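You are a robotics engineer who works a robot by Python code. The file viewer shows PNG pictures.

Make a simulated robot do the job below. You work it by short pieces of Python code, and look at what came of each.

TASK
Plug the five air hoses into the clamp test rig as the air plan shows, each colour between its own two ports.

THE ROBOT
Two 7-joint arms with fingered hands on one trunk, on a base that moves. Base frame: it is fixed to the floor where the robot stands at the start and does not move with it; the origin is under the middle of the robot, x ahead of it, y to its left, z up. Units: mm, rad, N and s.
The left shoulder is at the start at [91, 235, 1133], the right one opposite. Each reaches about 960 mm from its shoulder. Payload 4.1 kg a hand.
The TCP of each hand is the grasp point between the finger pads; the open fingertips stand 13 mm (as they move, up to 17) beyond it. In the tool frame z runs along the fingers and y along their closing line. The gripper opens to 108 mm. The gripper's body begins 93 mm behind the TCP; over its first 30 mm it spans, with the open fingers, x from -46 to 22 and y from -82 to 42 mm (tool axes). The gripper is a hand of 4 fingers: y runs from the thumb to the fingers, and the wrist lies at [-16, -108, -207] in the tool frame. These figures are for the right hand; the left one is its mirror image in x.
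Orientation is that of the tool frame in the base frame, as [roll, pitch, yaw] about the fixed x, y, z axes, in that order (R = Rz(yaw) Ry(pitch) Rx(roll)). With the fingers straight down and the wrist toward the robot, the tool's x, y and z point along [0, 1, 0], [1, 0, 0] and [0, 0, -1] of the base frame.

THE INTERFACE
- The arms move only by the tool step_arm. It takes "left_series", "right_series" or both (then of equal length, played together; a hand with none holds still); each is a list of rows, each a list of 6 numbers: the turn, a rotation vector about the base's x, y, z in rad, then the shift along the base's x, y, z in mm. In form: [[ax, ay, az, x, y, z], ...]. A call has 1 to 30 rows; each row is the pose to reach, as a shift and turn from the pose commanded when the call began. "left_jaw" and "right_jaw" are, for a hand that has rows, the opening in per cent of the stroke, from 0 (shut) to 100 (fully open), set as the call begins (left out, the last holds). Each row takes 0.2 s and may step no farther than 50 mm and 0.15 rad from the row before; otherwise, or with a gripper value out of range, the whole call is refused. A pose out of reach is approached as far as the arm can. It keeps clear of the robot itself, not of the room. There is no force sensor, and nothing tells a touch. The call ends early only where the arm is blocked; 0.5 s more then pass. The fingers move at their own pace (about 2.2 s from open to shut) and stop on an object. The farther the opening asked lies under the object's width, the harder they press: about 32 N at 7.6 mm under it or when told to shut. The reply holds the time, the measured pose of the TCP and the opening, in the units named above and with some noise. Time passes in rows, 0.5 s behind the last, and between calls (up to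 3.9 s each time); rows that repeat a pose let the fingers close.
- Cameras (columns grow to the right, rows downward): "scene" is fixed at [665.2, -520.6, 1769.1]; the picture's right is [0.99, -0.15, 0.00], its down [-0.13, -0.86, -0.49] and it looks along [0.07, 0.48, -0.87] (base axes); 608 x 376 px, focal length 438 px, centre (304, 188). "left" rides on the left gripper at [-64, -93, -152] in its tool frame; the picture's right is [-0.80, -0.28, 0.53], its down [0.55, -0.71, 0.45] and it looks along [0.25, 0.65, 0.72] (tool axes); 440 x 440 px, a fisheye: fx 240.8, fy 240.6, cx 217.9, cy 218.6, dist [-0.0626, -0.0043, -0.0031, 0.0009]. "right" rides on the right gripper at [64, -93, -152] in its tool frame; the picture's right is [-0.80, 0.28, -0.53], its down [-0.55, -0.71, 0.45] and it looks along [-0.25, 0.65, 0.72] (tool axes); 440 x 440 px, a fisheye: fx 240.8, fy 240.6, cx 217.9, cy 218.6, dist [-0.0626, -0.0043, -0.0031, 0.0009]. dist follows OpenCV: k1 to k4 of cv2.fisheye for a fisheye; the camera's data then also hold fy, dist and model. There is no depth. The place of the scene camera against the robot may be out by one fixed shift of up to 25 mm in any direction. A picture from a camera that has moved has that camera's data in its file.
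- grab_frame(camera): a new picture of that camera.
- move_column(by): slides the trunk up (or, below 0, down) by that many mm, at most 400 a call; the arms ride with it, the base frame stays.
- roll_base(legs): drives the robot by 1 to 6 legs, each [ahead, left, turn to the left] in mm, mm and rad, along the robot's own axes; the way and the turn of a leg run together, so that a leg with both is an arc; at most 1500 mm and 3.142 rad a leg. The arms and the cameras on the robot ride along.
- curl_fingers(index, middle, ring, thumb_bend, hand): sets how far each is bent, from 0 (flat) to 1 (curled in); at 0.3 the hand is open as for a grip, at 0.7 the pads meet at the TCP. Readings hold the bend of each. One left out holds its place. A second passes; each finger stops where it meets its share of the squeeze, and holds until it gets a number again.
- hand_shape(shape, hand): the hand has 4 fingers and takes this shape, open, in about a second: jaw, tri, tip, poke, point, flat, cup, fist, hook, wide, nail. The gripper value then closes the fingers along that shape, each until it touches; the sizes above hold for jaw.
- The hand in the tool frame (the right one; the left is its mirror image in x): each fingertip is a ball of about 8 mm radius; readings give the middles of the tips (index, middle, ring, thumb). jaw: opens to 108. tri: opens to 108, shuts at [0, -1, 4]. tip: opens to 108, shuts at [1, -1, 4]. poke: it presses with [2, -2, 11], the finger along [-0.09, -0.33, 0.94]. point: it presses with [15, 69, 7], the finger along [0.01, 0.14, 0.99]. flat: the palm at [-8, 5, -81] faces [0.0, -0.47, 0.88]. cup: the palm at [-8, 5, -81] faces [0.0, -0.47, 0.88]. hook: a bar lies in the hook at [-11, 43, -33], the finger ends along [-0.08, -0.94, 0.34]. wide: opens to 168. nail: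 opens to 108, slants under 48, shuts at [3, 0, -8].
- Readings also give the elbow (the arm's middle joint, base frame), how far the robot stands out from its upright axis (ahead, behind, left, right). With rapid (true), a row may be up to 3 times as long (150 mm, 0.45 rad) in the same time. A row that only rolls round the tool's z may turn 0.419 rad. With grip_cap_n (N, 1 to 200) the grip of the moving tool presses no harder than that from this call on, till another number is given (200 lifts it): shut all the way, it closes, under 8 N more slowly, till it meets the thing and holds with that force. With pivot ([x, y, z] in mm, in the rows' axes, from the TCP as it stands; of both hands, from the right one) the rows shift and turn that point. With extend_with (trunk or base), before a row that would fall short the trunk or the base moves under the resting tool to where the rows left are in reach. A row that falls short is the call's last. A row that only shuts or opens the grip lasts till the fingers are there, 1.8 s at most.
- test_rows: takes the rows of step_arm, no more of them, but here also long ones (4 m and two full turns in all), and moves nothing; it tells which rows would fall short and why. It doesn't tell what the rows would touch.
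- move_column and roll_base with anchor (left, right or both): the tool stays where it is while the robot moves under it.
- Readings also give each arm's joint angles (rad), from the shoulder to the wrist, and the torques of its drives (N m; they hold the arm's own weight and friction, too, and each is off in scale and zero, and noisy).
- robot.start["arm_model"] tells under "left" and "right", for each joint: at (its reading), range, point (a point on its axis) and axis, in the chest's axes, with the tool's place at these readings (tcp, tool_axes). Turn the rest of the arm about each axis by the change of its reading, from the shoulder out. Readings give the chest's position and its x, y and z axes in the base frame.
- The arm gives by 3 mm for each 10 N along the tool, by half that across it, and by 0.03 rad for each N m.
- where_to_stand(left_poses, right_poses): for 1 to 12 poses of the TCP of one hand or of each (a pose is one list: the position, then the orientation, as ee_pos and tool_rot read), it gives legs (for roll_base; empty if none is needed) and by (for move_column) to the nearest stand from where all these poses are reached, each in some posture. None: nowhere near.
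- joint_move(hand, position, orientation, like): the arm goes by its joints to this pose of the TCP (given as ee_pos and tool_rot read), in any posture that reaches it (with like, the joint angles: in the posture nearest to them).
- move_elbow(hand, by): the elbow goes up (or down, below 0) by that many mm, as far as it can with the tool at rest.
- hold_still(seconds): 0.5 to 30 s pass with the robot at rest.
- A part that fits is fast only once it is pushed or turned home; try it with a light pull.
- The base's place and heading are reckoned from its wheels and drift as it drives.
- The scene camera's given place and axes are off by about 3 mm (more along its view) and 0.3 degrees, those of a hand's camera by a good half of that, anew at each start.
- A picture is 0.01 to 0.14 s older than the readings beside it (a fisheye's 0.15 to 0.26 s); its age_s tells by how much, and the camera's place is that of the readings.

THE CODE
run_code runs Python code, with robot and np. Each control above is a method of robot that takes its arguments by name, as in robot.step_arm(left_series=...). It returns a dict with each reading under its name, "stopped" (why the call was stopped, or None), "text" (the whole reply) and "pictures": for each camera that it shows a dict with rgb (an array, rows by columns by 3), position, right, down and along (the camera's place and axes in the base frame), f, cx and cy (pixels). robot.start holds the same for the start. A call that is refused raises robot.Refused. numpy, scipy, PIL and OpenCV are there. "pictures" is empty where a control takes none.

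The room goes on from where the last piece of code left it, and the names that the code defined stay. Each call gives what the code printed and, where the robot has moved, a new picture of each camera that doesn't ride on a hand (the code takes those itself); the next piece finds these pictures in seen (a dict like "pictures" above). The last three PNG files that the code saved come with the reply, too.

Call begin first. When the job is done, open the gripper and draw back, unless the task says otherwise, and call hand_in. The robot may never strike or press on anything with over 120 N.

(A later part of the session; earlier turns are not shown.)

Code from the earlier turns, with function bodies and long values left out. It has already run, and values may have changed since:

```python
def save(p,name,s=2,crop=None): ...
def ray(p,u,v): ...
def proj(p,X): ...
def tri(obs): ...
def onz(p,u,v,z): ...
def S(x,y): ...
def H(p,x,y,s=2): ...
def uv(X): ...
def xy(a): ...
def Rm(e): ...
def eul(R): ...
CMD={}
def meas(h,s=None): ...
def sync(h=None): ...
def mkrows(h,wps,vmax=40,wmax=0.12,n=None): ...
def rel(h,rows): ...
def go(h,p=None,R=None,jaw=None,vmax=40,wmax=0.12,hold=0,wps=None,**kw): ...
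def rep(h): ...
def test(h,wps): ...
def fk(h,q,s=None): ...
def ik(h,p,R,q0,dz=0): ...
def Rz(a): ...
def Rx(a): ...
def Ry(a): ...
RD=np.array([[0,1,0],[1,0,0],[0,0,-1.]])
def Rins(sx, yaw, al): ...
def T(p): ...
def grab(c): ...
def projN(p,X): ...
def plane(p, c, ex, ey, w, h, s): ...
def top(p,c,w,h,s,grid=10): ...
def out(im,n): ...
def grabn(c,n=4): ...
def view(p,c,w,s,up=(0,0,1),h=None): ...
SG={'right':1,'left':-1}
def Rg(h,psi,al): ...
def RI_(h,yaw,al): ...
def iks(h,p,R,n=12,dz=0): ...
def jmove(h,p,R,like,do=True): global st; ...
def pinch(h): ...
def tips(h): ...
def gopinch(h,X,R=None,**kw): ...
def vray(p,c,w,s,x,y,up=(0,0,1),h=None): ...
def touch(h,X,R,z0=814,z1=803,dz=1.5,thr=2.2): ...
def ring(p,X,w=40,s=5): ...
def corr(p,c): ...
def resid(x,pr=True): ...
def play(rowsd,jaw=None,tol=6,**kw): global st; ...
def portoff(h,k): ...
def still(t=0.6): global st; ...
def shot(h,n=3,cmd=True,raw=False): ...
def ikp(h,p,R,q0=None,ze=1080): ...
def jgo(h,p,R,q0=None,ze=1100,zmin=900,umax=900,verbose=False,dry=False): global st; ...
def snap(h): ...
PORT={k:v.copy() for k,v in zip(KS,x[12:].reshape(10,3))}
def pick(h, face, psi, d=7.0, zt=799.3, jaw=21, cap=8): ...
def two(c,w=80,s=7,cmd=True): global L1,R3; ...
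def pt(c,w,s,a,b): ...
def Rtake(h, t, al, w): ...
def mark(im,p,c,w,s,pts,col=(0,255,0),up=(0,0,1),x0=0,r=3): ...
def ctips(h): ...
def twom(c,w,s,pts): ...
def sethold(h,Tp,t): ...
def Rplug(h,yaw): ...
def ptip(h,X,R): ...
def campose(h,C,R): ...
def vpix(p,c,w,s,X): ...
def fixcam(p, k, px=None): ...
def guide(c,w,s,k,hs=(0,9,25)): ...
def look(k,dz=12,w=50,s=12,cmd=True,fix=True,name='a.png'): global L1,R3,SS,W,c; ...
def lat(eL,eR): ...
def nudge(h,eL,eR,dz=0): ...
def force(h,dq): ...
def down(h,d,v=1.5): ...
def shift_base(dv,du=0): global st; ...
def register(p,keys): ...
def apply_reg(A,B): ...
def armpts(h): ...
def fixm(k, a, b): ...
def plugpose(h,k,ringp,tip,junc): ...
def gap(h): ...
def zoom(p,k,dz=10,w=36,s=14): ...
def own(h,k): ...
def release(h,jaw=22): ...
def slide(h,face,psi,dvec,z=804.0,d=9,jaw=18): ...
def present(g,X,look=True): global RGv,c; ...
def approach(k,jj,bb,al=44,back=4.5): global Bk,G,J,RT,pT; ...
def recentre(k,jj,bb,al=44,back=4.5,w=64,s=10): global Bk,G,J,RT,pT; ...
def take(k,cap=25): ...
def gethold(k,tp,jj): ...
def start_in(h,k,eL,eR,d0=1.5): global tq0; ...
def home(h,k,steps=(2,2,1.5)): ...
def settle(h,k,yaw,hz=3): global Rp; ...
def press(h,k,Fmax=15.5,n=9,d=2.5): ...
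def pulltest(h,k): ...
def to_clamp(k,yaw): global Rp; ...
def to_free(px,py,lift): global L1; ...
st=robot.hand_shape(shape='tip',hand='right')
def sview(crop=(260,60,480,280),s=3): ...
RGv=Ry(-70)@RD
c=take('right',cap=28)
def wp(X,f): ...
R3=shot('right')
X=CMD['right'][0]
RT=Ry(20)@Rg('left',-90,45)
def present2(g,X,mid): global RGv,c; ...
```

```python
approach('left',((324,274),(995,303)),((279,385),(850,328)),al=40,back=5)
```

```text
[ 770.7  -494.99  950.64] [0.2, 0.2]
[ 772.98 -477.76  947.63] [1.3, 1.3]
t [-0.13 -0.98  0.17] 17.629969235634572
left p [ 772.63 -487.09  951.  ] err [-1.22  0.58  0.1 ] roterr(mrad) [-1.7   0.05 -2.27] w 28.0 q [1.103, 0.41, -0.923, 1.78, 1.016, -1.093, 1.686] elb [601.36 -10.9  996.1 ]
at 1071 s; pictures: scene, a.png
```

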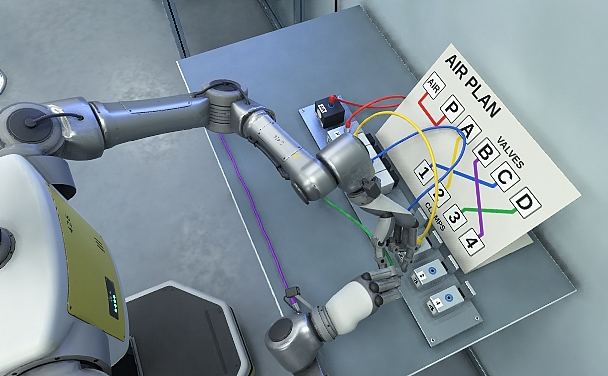

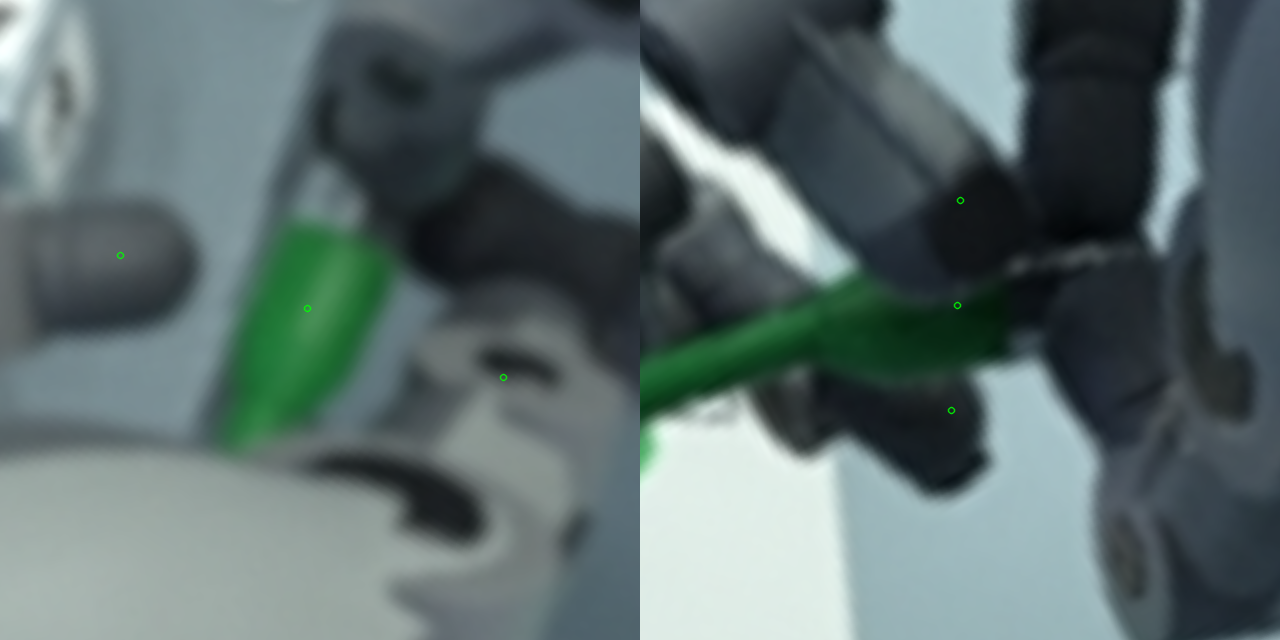

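```python
c=take('left',cap=28)
```

```text
5.6 [[-2.1, 8.5, 3.4], [8.8, -3.0, -62.3], [27.5, -5.1, -71.3], [-1.8, -11.8, 2.9]]
5.5 [[-2.7, 10.1, 4.0], [8.8, -3.0, -62.3], [27.5, -5.1, -71.3], [-1.8, -11.8, 2.9]]
at 1080 s; pictures: scene, a.png
```

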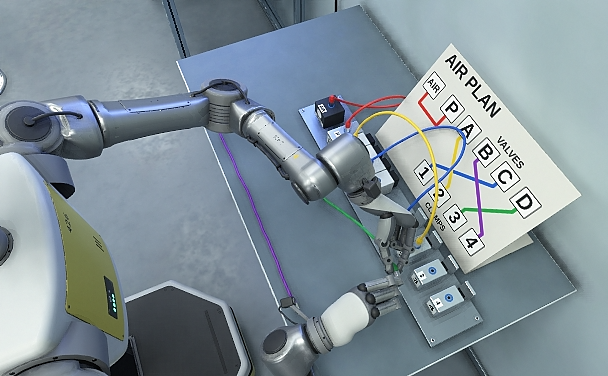

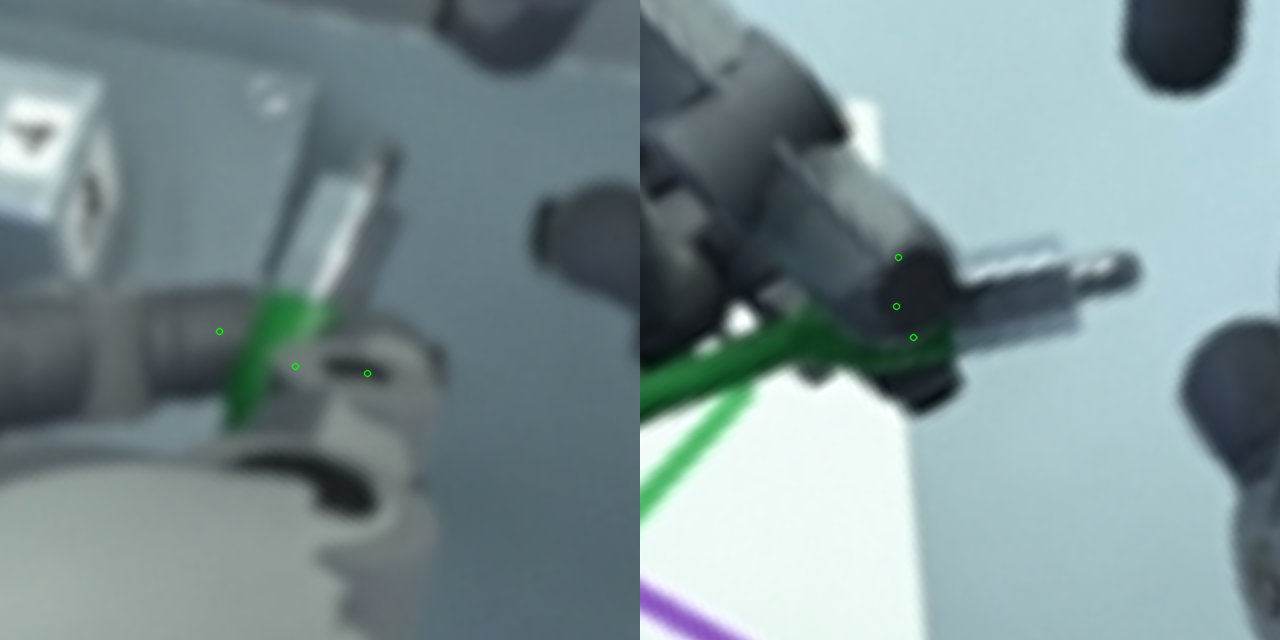

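```python
gethold('left',((384,160),(1136,270)),((300,322),(946,308)))
k='3'; to_clamp(k,20)
```

```text
[ 766.39 -519.57  954.24] [0.4, 0.4]
[ 772.12 -496.47  949.66] [0.2, 0.2]
24.23745720876344
hold (array([-22.97,  -2.26,  23.48]), array([-0.75, -0.11,  0.65])) alpha 40.788208561227
left p [ 870.53 -508.64  924.3 ] err [ 0.87  0.44 -1.24] roterr(mrad) [0.21 0.99 1.31] w 5.4 q [1.581, 0.246, -1.674, 1.51, 0.351, -1.075, 0.799] elb [ 633.78 -129.37 1136.7 ]
left elbow [ 632.42 -130.4  1135.44] wrist [ 682.05 -458.86 1062.54] [ 727.64 -477.1  1037.76] cam [ 685.09 -488.83  967.15]
[[-2.7, 10.1, 4.0], [8.8, -3.0, -62.3], [27.5, -5.1, -71.3], [-1.8, -11.8, 2.9]]
ik [ 0.63  1.43 -0.79  1.93  0.71 -0.26 -0.52] 0.0 0.58 path [ 766.7  -737.72  962.92] [ 877.02 -679.15 1001.37]
right p [ 965.33 -651.78  949.  ] err [-0.16  0.48  0.77] roterr(mrad) [ 2.5   4.98 -4.79] w 8.3 q [0.874, 1.166, -0.948, 1.726, 0.651, -0.363, -0.511] elb [ 450.06 -856.94 1042.8 ]
right elbow [ 450.66 -856.15 1042.2 ] wrist [ 758.42 -708.29 1053.57] [ 805.51 -686.77 1035.02] cam [ 782.59 -699.18  952.74]
at 1100 s; pictures: scene, a.png
```

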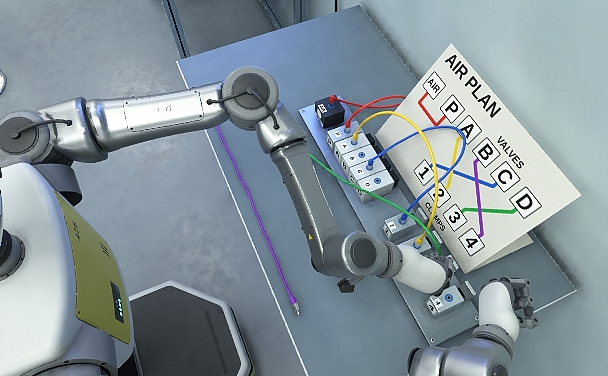

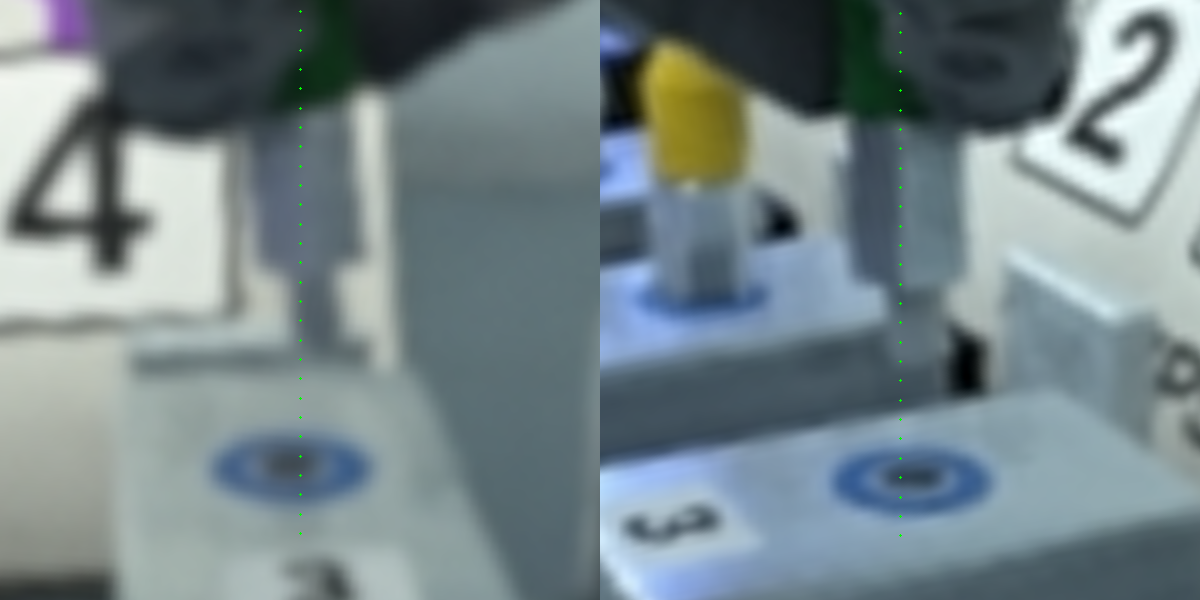

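```python
plugpose('left',k,((292,468),(912,481)),((317,343),(913,353)),((298,92),(901,102)))
settle('left',k,20)
```

```text
cam shift [ 0.1  -0.84  0.42]
cam shift [-0.81  1.16  1.51]
[-1.17 -2.3  14.66] [0.4, 0.4]
[-1.49 -0.45 40.28] [0.1, 0.1]
len 25.6919524791704
axis [ 0.01 -0.07 -1.  ]
hold (array([-25.45,  -0.84,  22.94]), array([-0.77, -0.04,  0.64])) alpha 39.9232660426377
at 1103 s; pictures: scene, a.png
```

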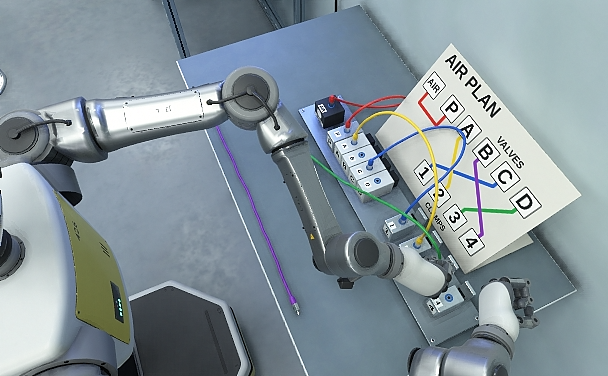

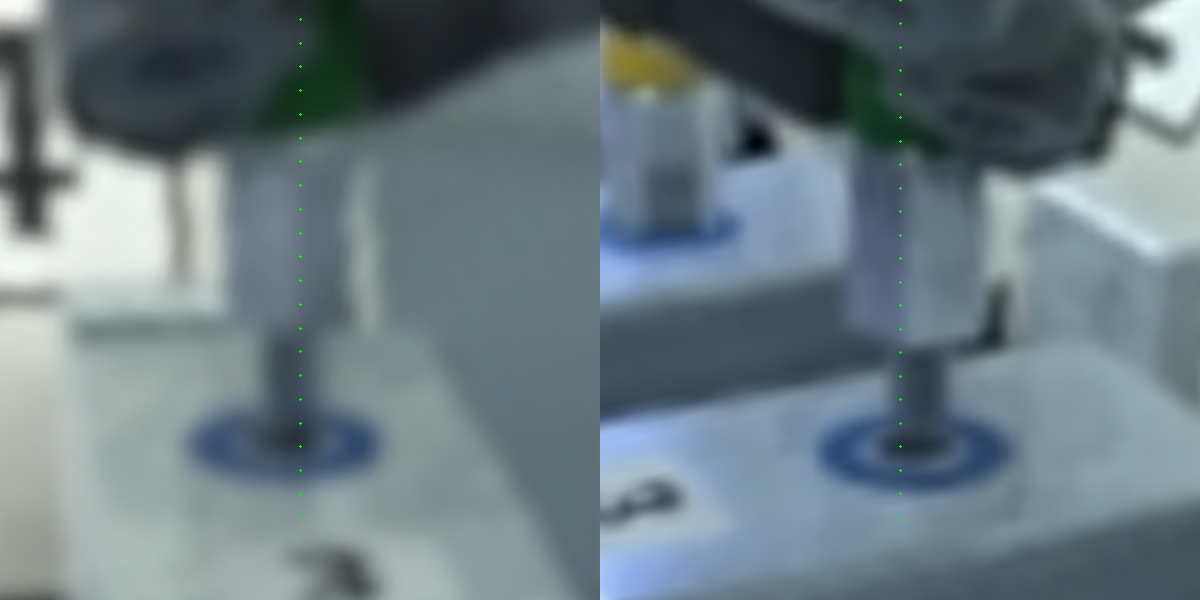

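```python
start_in('left',k,0.5,0.45)
```

```text
err [ 1.18 -0.37  0.71] dtq [-0.99 -0.8  -2.12 -0.01  0.55  0.13  0.23] F [ 0.92 -0.52 -3.17] tips [ -2.7  10.1   4.   -1.8 -11.8   2.9]
err [-1.44 -0.47  2.71] dtq [-2.38 -1.38 -3.41  0.41  1.03  0.35  0.23] F [ 0.82 -0.55 -5.76] tips [ -1.7   9.8   4.   -1.8 -11.8   2.9]
at 1107 s; pictures: scene, a.png
```

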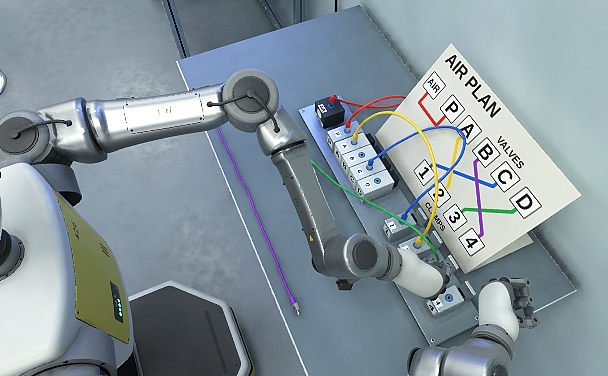

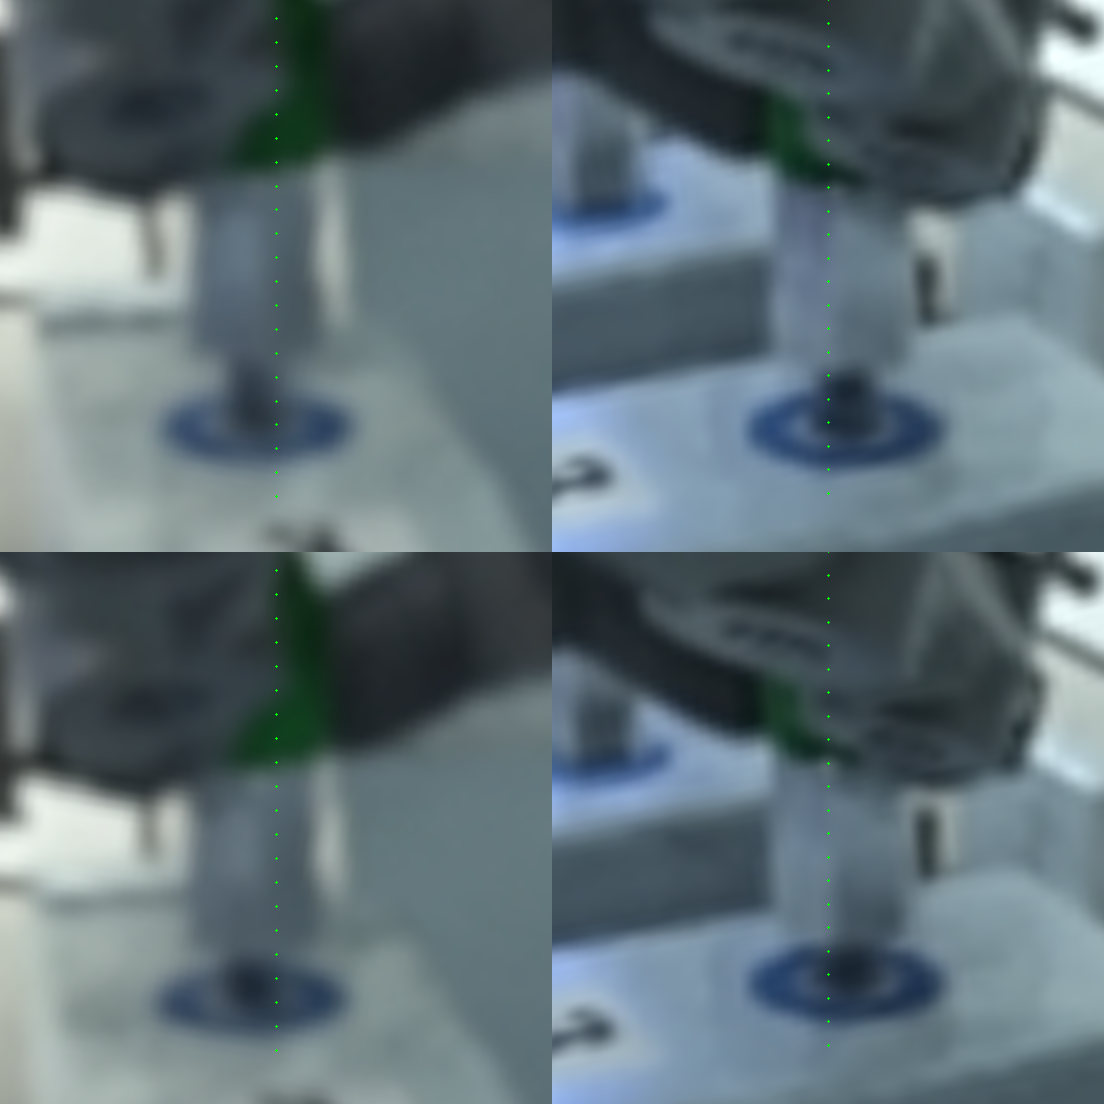

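```python
a=press('left',k,Fmax=16); b=pulltest('left',k); out(np.vstack([a,b]),'a.png')
```

```text
err [ 0.02 -1.19  4.41] dtq [-3.53 -2.11 -4.61  0.24  1.46  0.63  0.34] F [ 2.62 -2.06 -8.88] tips [ -1.7   8.4   4.   -1.8 -11.8   2.9]
err [-0.3  -1.21  5.01] dtq [-3.98 -3.21 -5.71  0.75  1.69  0.79  0.31] F [  1.85  -2.4  -10.27] tips [ -1.7   8.4   4.   -1.8 -11.8   2.9]
err [-2.13 -0.7   4.01] dtq [-3.6  -1.94 -4.84  0.86  1.38  0.76  0.35] F [ 1.28 -1.32 -8.54] tips [ -1.7   8.4   4.   -1.8 -11.8   2.9]
err [-0.97 -1.02  5.81] dtq [-5.63 -2.57 -7.    1.1   1.93  0.9   0.33] F [  2.08  -1.27 -12.44] tips [ -1.7   8.4   4.   -1.8 -11.8   2.9]
err [-0.97 -1.02  8.01] dtq [-6.12 -3.49 -7.94  1.23  2.4   0.99  0.43] F [  1.95  -1.61 -14.13] tips [ -1.7   8.4   4.   -1.8 -11.8   2.9]
err [-1.34 -1.23  8.01] dtq [ -8.35  -4.01 -10.36   1.74   2.8    1.25   0.45] F [  2.42  -1.62 -18.19] tips [ -0.5  10.5   4.1  -1.8 -11.8   2.9]
err [-0.43 -1.69  0.9 ] dtq [-0.66 -0.45 -1.4  -0.34  0.44  0.19  0.2 ] F [ 1.87 -1.14 -2.67] tips [ -1.1   8.7   4.3  -1.8 -11.8   2.9]
err [-0.3  -1.21 -1.1 ] dtq [ 2.41  1.34  1.09 -0.48 -0.31 -0.56 -0.04] F [-1.46  2.21  4.35] tips [ -1.9   9.7   3.6  -1.8 -11.8   2.9]
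at 1122 s; pictures: scene, a.png
```

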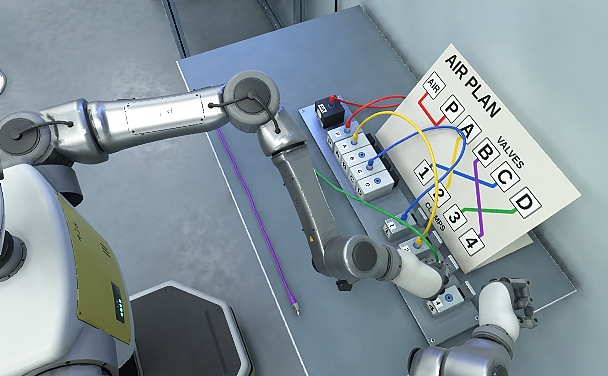

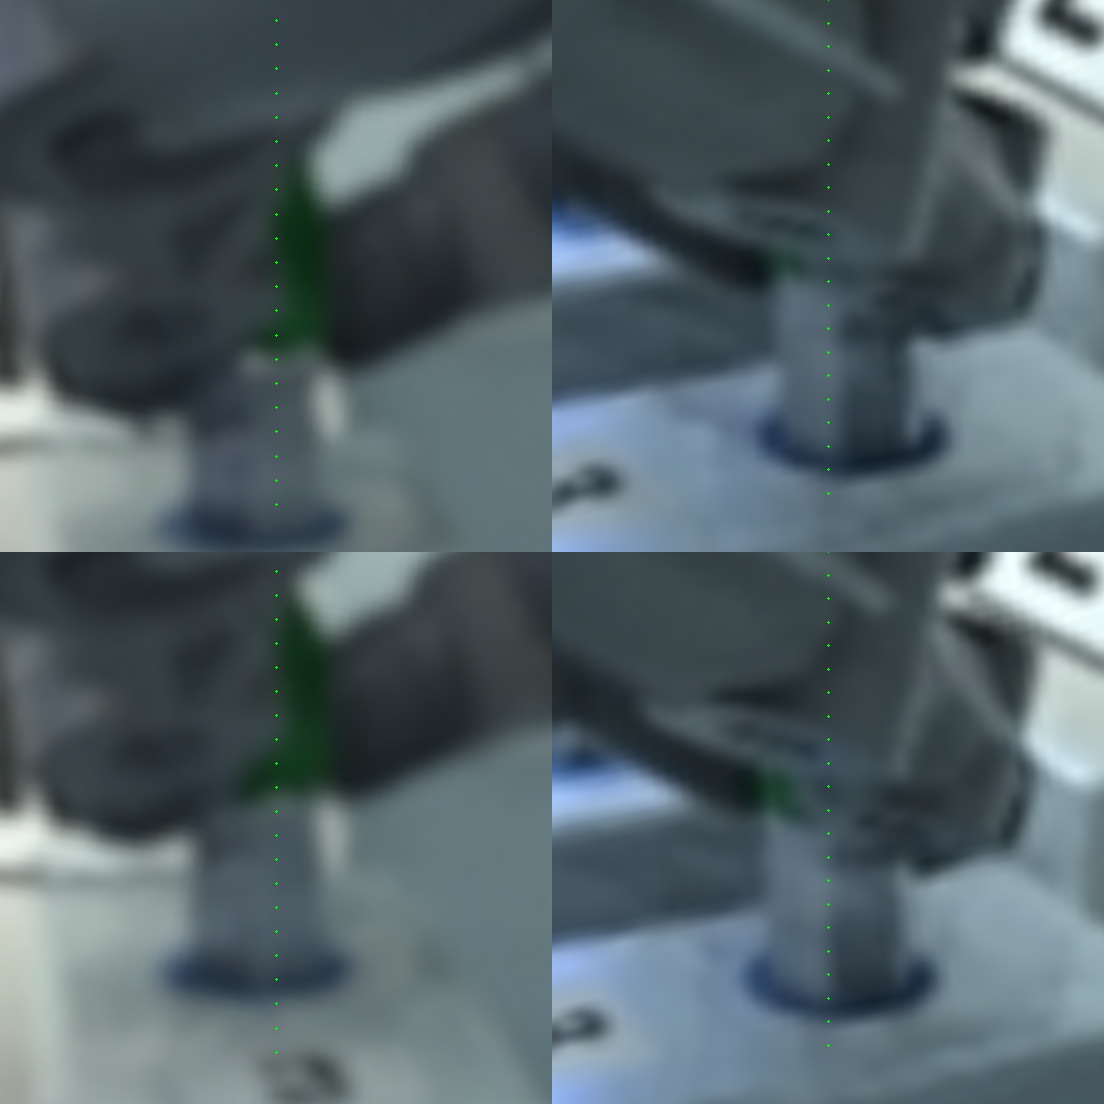

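```python
down('left',7,v=2); release('left')
R3=shot('right');L1=shot('left'); out(np.hstack([view(L1,PORT[k]+[0,0,18],90,6),view(R3,PORT[k]+[0,0,18],90,6)]),'a.png')
go('right',CMD['right'][0]+[-130,-40,50],vmax=25)
go('left',CMD['left'][0]+[-70,0,60],vmax=20); still(); print(CMD)
```

```text
err [-0.48 -0.01  5.5 ] dtq [-3.42 -0.78 -5.26  0.28  1.6   0.16  0.31] F [ 0.9   1.22 -7.76] tips [ -1.3  10.3   3.   -1.8 -11.8   2.9]
err [-0.44 -0.96  1.6 ] dtq [ 0.11  1.01 -0.81 -0.22  0.38 -0.49 -0.06] F [-1.22  2.87  0.55] tips [ -1.3  10.3   3.   -1.8 -11.8   2.9]
{'left': (array([ 727.78, -524.36,  983.01]), array([[ 0.58,  0.37,  0.72],
       [ 0.27, -0.93,  0.26],
       [ 0.77,  0.04, -0.64]])), 'right': (array([ 835.48, -692.25,  998.23]), array([[-0.41,  0.26,  0.88],
       [ 0.11,  0.97, -0.23],
       [-0.91,  0.  , -0.42]]))}
at 1136 s; pictures: scene, a.png
```

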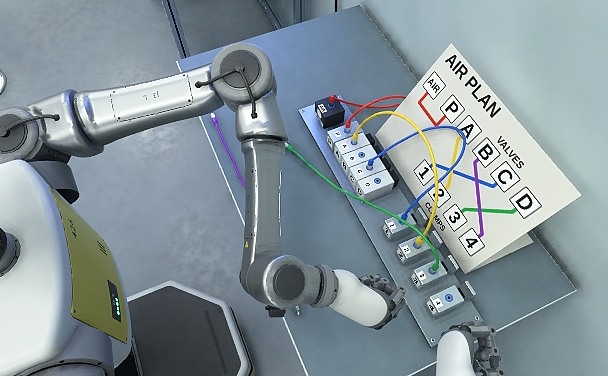

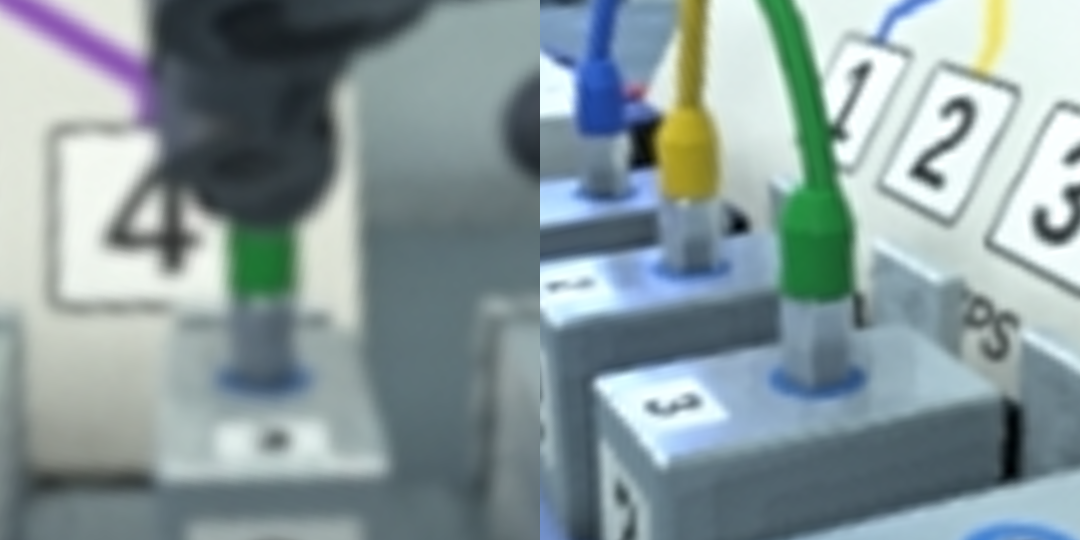

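```python
to_free(279,140,[700,-330,1040])
```

```text
[720.75 -23.02 805.  ]
ik [ 0.62  1.46 -0.51  2.44  1.02 -1.38  1.16] 0.0 0.07 path [ 695.75 -330.21  960.  ] [ 731.24   21.98 1041.5 ]
left p [698.52  27.01 875.9 ] err [-2.22  0.03  0.9 ] roterr(mrad) [-1.   -0.59 -2.32] w 22.6 q [0.44, 1.356, -0.593, 2.407, 0.747, -1.293, 1.161] elb [ 354.91  293.74 1050.2 ]
at 1147 s; pictures: scene, a.png
```

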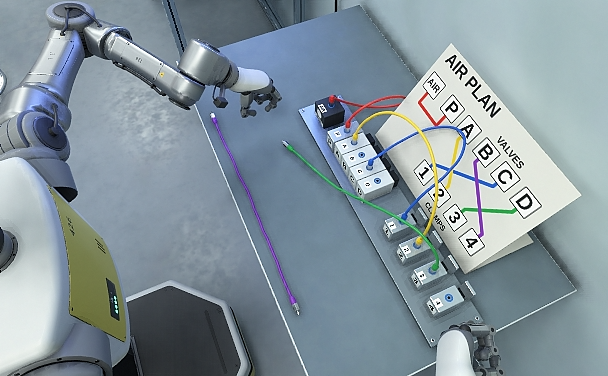

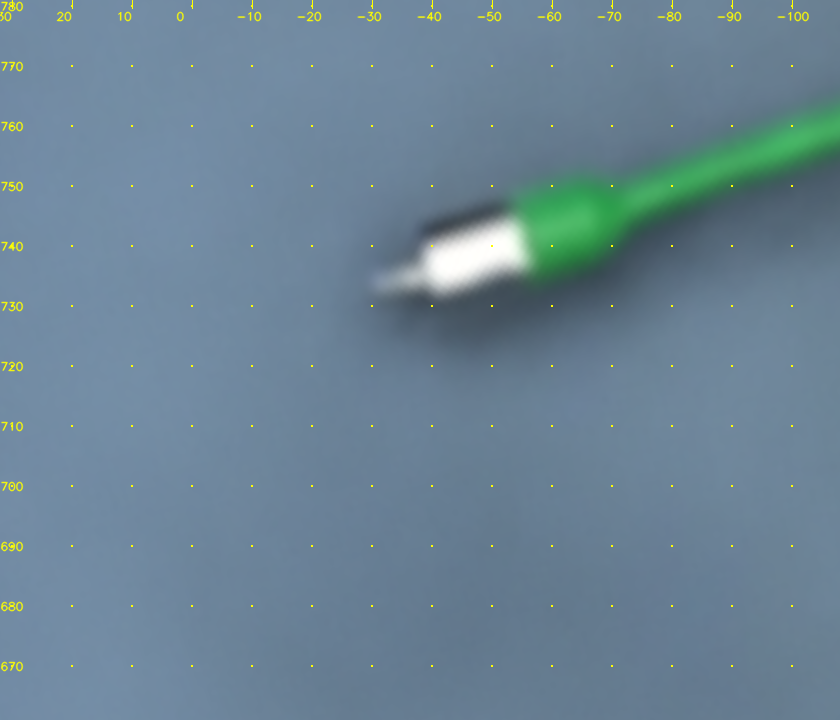

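```python
La=L1
go('left',[765,-10,880],Rg('left',108+180,0),vmax=25); still()
Lb=shot('left'); print(La['position'],Lb['position'])
out(np.hstack([top(La,[740,-50,805.5],70,60,9),top(Lb,[740,-50,805.5],70,60,9)]),'a.png')
```

```text
[ 606.2   -37.78 1025.64] [ 695.09 -100.8  1030.64]
at 1148 s; pictures: scene, a.png
```

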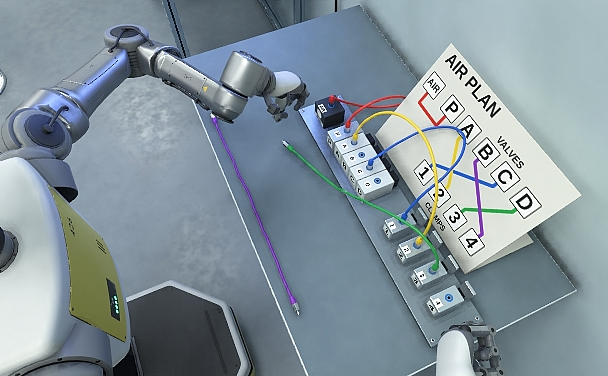

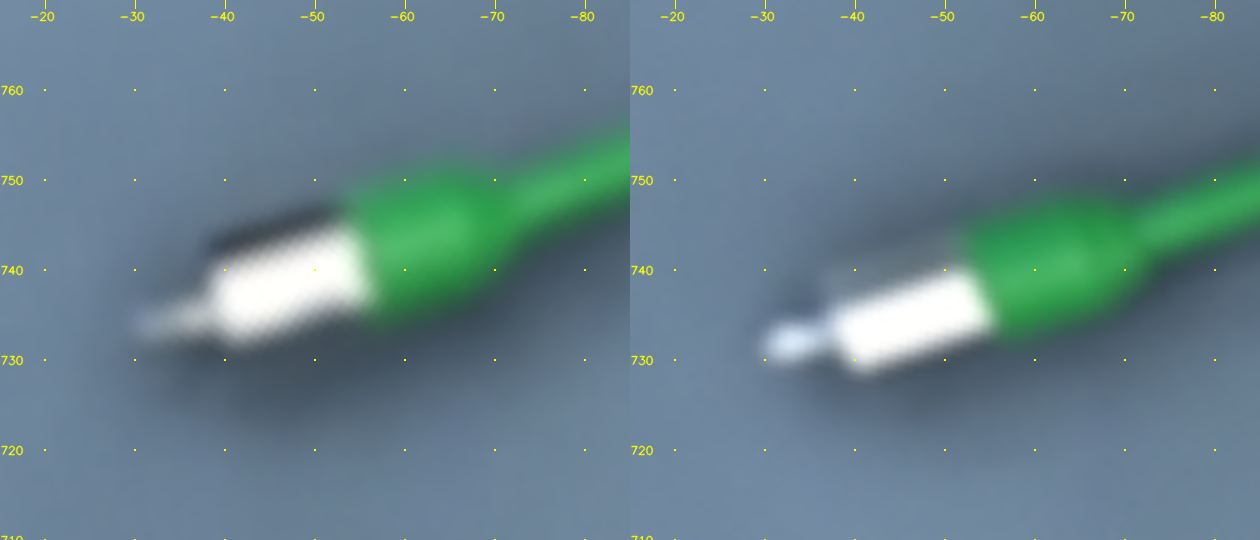

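```python
pick('left',(734.8,-38.5),107,d=7,zt=799.4,jaw=21)
L1=shot('left'); X=CMD['left'][0]; out(view(L1,X+[0,0,3],80,8),'a.png')
```

```text
left p [737.68 -42.48 801.7 ] err [1.53 0.42 2.3 ] roterr(mrad) [-5.25  0.06 -0.03] w 22.7 q [0.588, 0.995, -0.864, 2.25, 0.44, -1.607, 1.471] elb [433.92 222.43 950.7 ]
dtorque [-0.98 -0.01 -0.61  0.52  0.34  0.1  -0.12] [[756.51 -39.4  809.58]
 [719.57 -48.18 810.93]]
8.4 [[-1.8, 11.5, -7.8], [9.6, -3.6, -58.0], [27.3, -7.1, -66.2], [-2.0, -12.2, -9.7]]
4.3 [[-3.4, 10.3, -9.0], [9.9, -2.3, -63.2], [28.1, -4.3, -70.8], [-3.0, -10.3, -8.0]]
at 1157 s; pictures: scene, a.png
```

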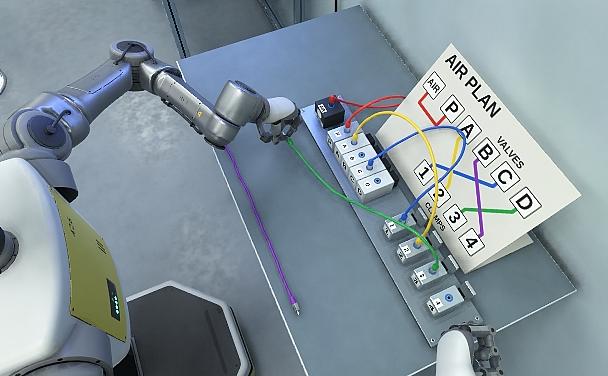

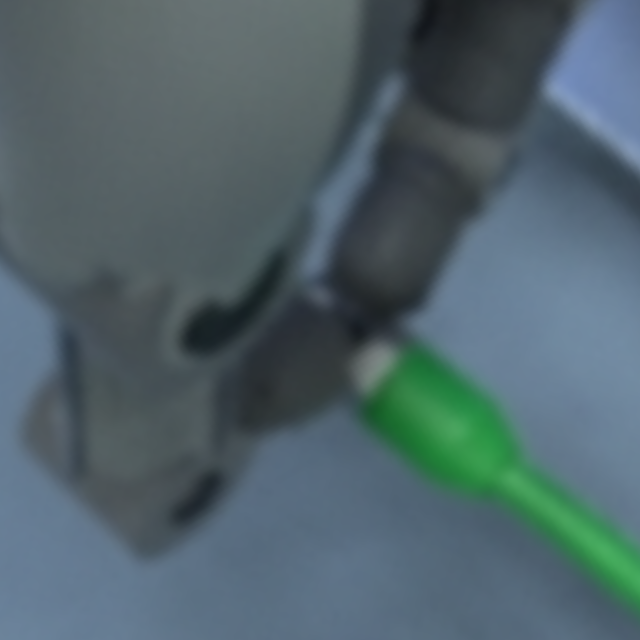

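```python
go('right',[760,-690,1040],vmax=25)
st_=robot.hand_shape(shape='tip',hand='right');go('right',jaw=27,hold=4,grip_cap_n=20)
X=np.array([765,-70,950.])
print(test('left',[((CMD['left'][0]+X)/2,Ry(-25)@RD),(X,Ry(-70)@RD)]))
jgo('right',[700,-420,1060],Ry(20)@Rg('right',90,45),q0=[1.1,.9,-1,2,1.2,-1,1.7],dry=True)
```

```text
every row is in reach
left fingertips at the last pose, as now bent (base frame): [[753.0, 133.0, 962.0], [695.0, 130.0, 969.0], [683.0, 145.0, 971.0], [745.0, 132.0, 944.0]]
ik [ 1.02  1.17 -0.61  2.29  1.51 -1.18  1.7 ] 0.0 0.22 path [ 700.   -689.99 1031.76] [ 769.13 -420.   1060.  ]
at 1163 s; pictures: scene
```

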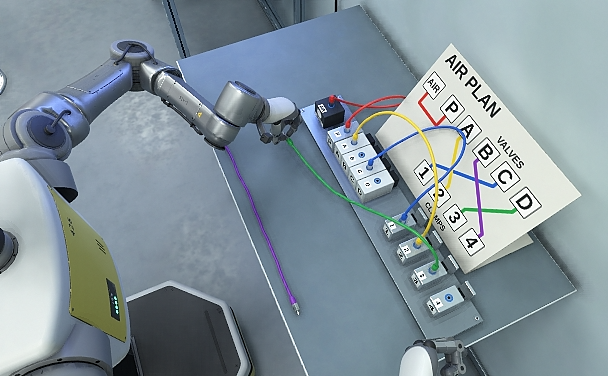

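```python
present2('left',X,[700,-420,1060])
```

```text
left p [764.35 -70.53 950.1 ] err [-0.65 -0.53  0.1 ] roterr(mrad) [ 3.   -1.87 -5.33] w 2.9 q [0.262, 0.929, -0.78, 2.112, -1.126, -1.016, 1.792] elb [347.38 221.32 888.8 ]
left elbow [345.43 221.7  890.01] wrist [529.22 -53.61 920.96] [581.72 -53.72 937.37] cam [ 589.35 -134.53  915.49]
[[-3.4, 10.6, -6.7], [9.9, -2.3, -63.2], [28.1, -4.3, -70.8], [-3.0, -10.3, -8.0]]
ik [ 1.01  1.16 -0.61  2.29  1.5  -1.18  1.69] 0.0 0.22 path [ 700.   -689.15 1031.75] [ 768.52 -420.   1060.  ]
right p [ 763.68 -189.68  990.5 ] err [-1.32  0.32  0.5 ] roterr(mrad) [ 1.46  0.47 -1.96] w 31.1 q [1.18, 0.553, -0.937, 1.967, 1.014, -1.237, 1.916] elb [ 595.49 -650.6  1034.6 ]
at 1173 s; pictures: scene, a.png
```

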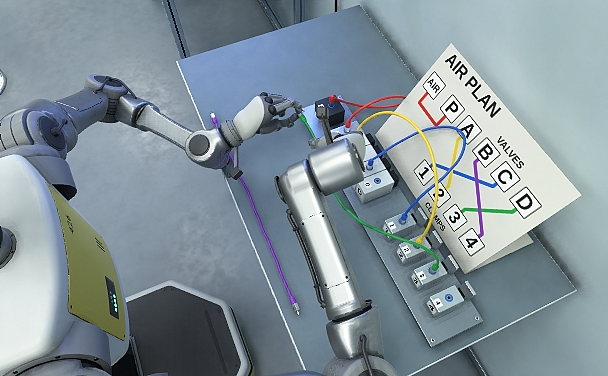

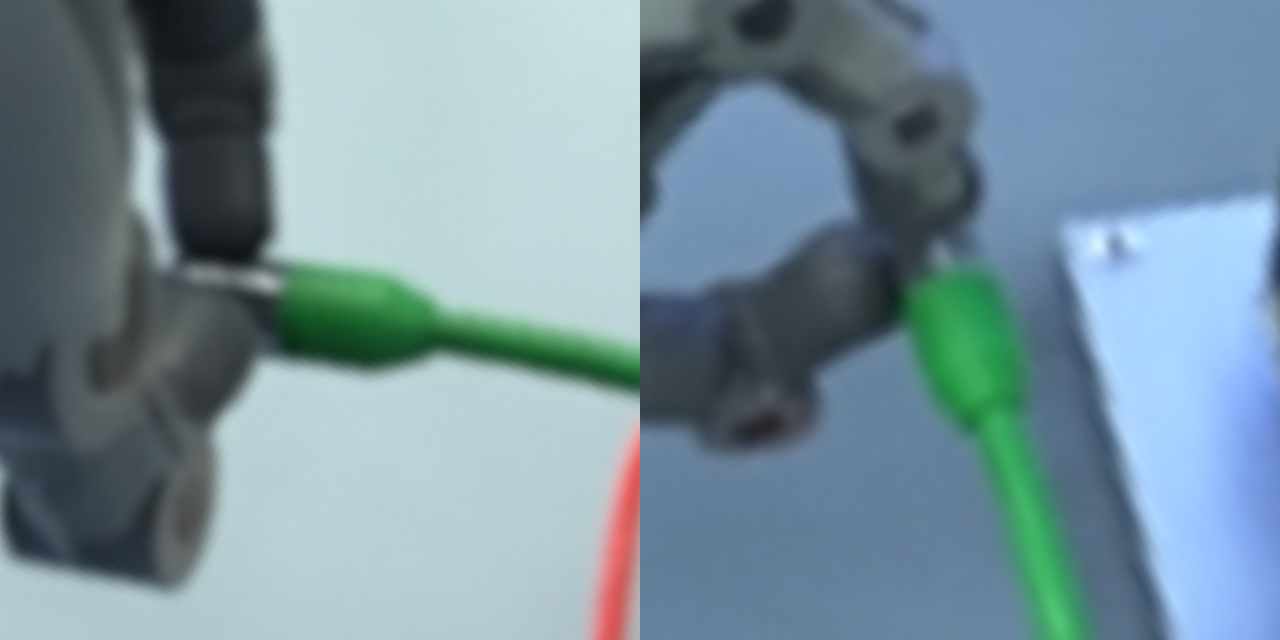

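```python
approach('right',((284,310),(953,302)),((436,329),(992,415)),al=40,back=5)
```

```text
[764.28 -81.39 948.75] [1.0, 1.0]
[766.39 -99.27 946.48] [0.2, 0.2]
t [-0.12  0.99  0.13] 18.149201498808132
right p [767.65 -88.57 949.3 ] err [ 0.33  0.16 -0.06] roterr(mrad) [1.1  1.79 0.89] w 31.1 q [1.211, 0.332, -1.014, 1.707, 1.014, -1.082, 1.752] elb [ 608.78 -567.53 1019.4 ]
at 1176 s; pictures: scene, a.png
```

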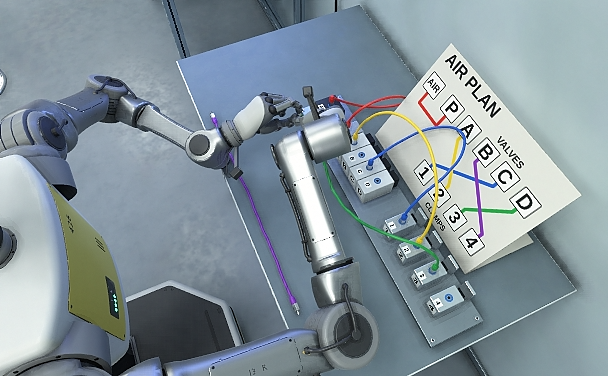

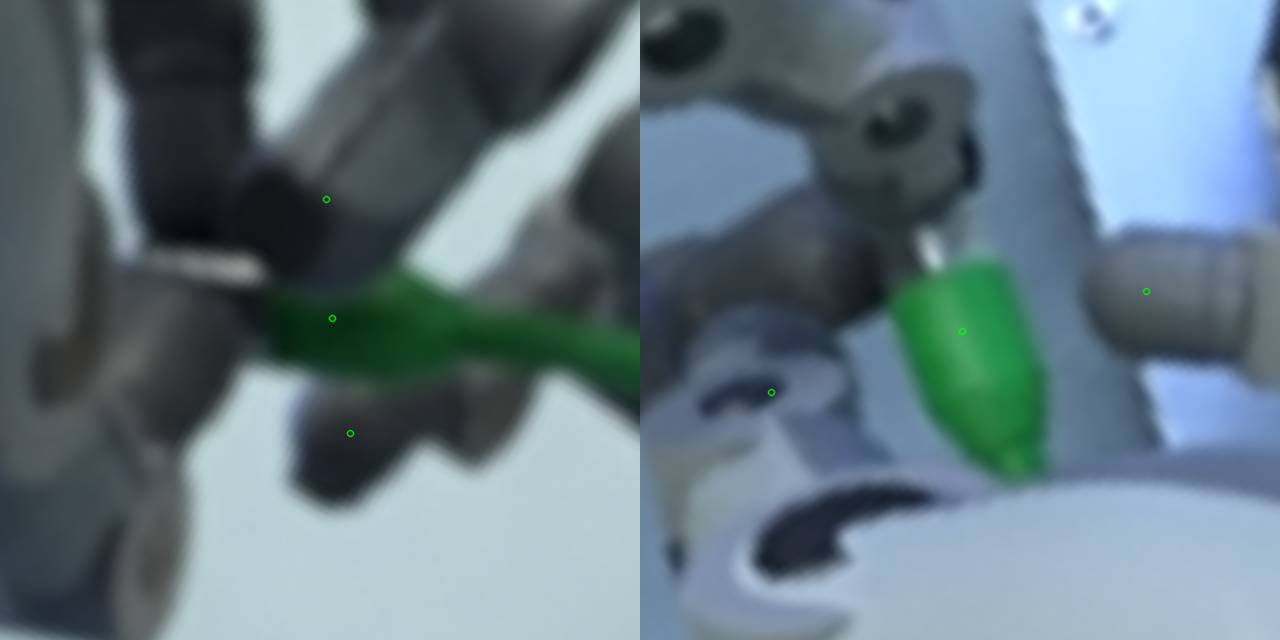

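```python
c=take('right',cap=28)
```

```text
6.0 [[0.3, 8.0, 4.6], [-9.0, -2.8, -63.2], [-27.4, -5.2, -71.3], [0.8, -11.1, 1.2]]
5.9 [[0.3, 8.0, 4.6], [-9.0, -2.8, -63.2], [-27.4, -5.2, -71.3], [0.8, -11.1, 1.2]]
at 1185 s; pictures: scene, a.png
```

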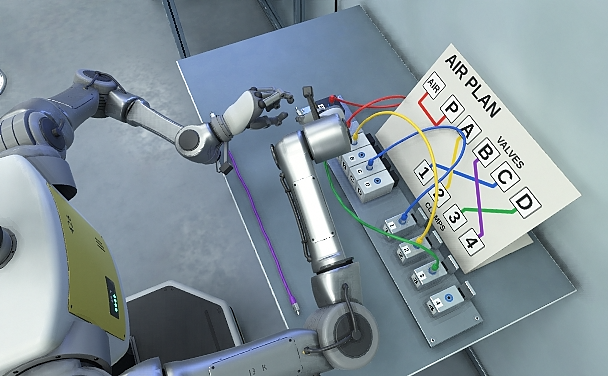

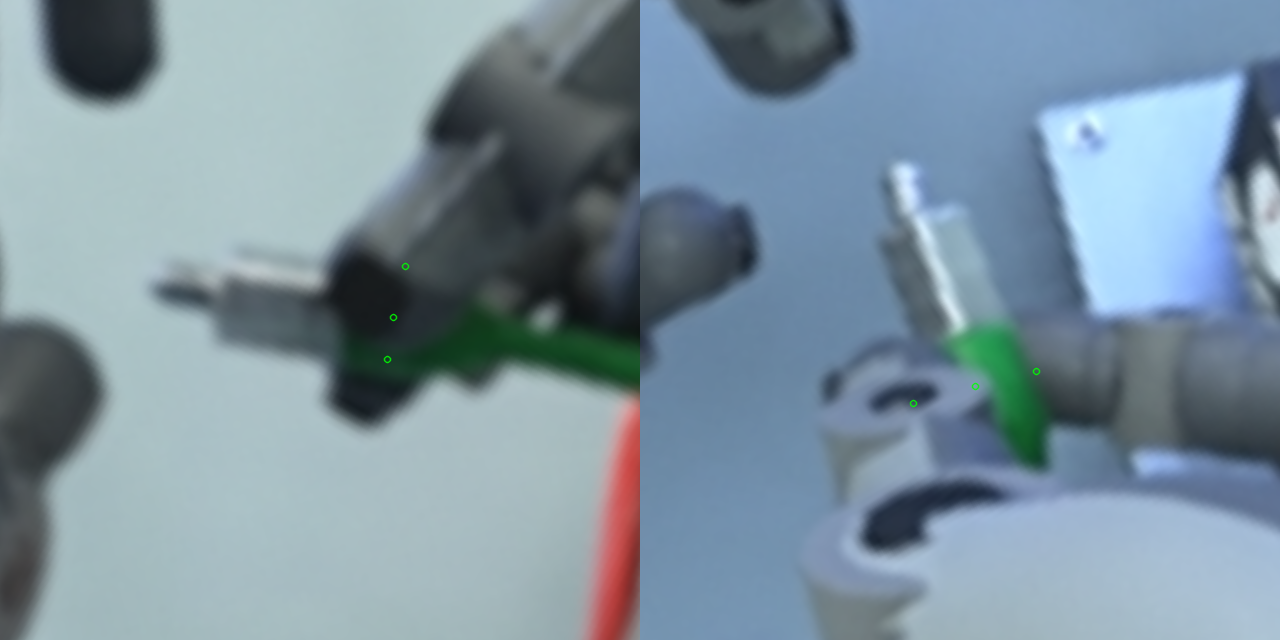

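```python
gethold('right',((155,280),(897,176)),((345,318),(968,352)))
go('left',CMD['left'][0]+[-10,100,30],vmax=20,jaw=8)
Ro=RI_('left',10,15); po=campose('left',[720,180,1040],Ro); print(po)
jgo('left',po,Ro,q0=[.6,1.2,-.7,1.9,.6,-.4,-.5],verbose=True,umax=930); still()
L1=shot('left'); S1=T(robot.grab_frame(camera='scene')['pictures']['scene'])
out(view(L1,[900,-300,980],420,2.2),'a.png'); out(sview((300,60,480,300),4),'b.png')
```

```text
[760.93 -57.08 952.87] [0.4, 0.4]
[764.9  -80.8  947.86] [0.6, 0.6]
24.566534359215066
hold (array([23.88, -2.29, 21.89]), array([ 0.8 , -0.07,  0.6 ])) alpha 36.523705580008965
[ 898.3   117.51 1062.67]
ik [ 0.57  1.45 -0.55  1.93  1.06 -0.24 -0.95] 0.0 0.59 path [734.23  48.37 955.5 ] [ 898.3   130.43 1062.67]
at 1192 s; pictures: scene, a.png, b.png
```

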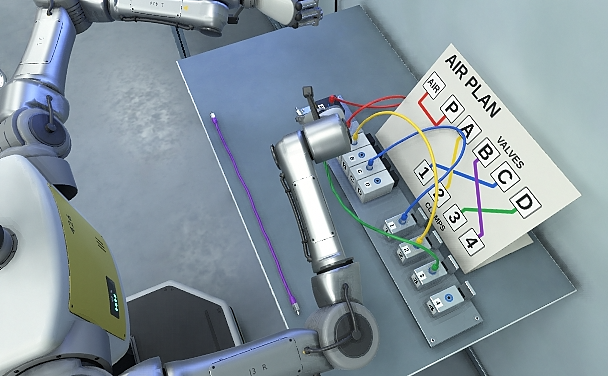

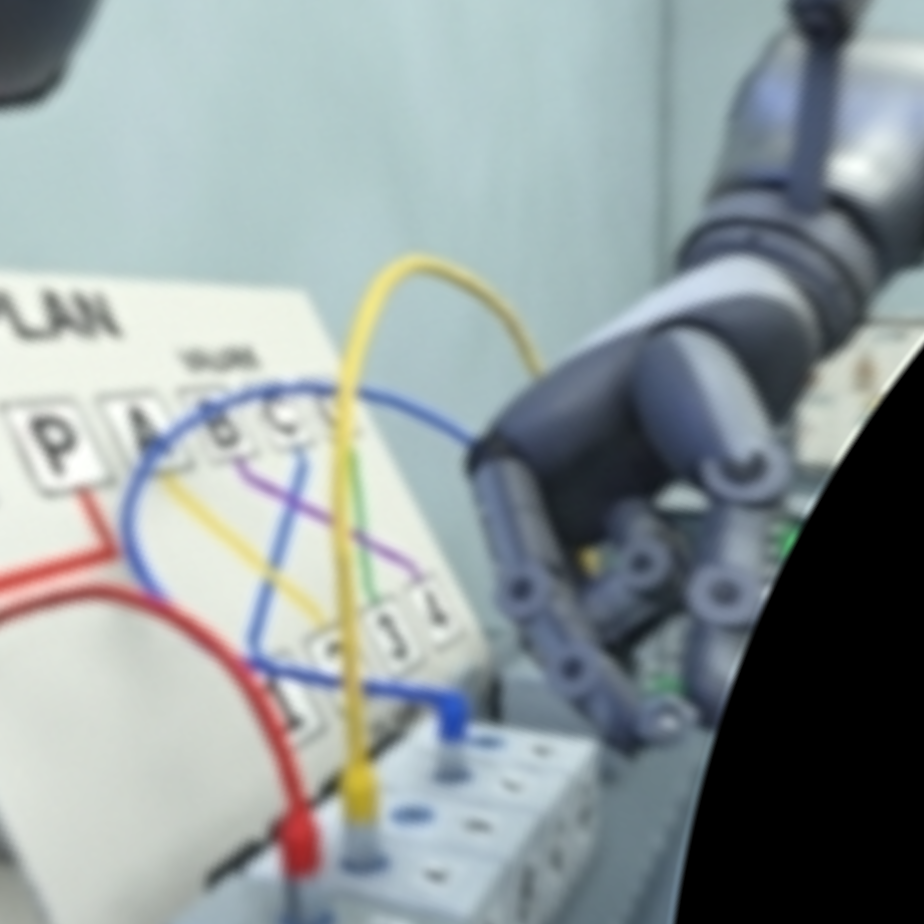

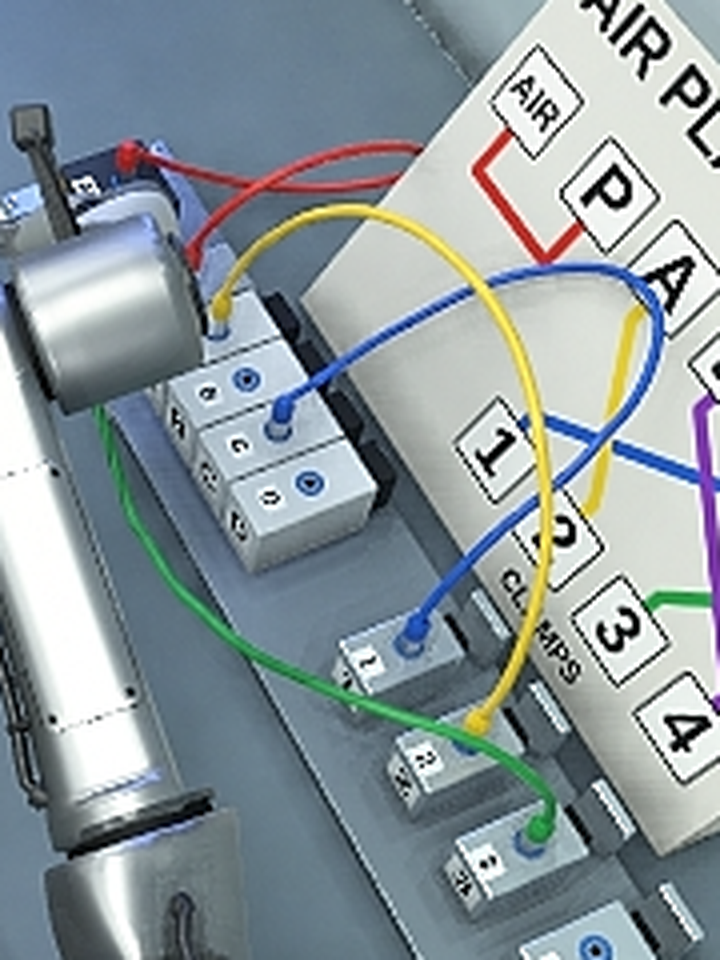

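```python
def curve3(pts,poly,c,w,s):
    poly=np.array(poly,float); P=np.vstack([np.linspace(poly[i],poly[i+1],30) for i in range(len(poly)-1)])
    for x,y in pts:
        _,px,py=vray(L1,c,w,s,x,y); o,d=ray(L1,px,py); best=[]
        for t in np.arange(200,900,2.):
            X=o+d*t; q=np.array(proj(S1,X)); best.append((np.linalg.norm(P-q,axis=1).min(),t))
        e,t=min(best); print((x,y),o+d*t,round(e,1))
poly=np.array([(222,300),(260,245),(310,215),(360,210),(420,232),(480,285),(525,370),(545,470),(543,580),(520,660),(480,715)])/4+[300,60]
curve3([(348,660),(342,520),(352,350),(380,280),(420,260),(480,292),(535,365)],poly,[900,-300,980],420,2.2)
```

```text
(348, 660) [ 885.97 -151.88  929.95] 0.3
(342, 520) [ 975.02 -328.59  944.5 ] 0.3
(352, 350) [ 909.64 -206.65 1032.05] 0.0
(380, 280) [ 917.06 -249.1  1059.92] 0.1
(420, 260) [ 921.53 -303.22 1071.22] 0.1
(480, 292) [ 914.12 -364.49 1058.68] 0.2
(535, 365) [ 840.21 -214.16 1026.93] 0.1
at 1192 s; pictures: none, as the robot has not moved
```

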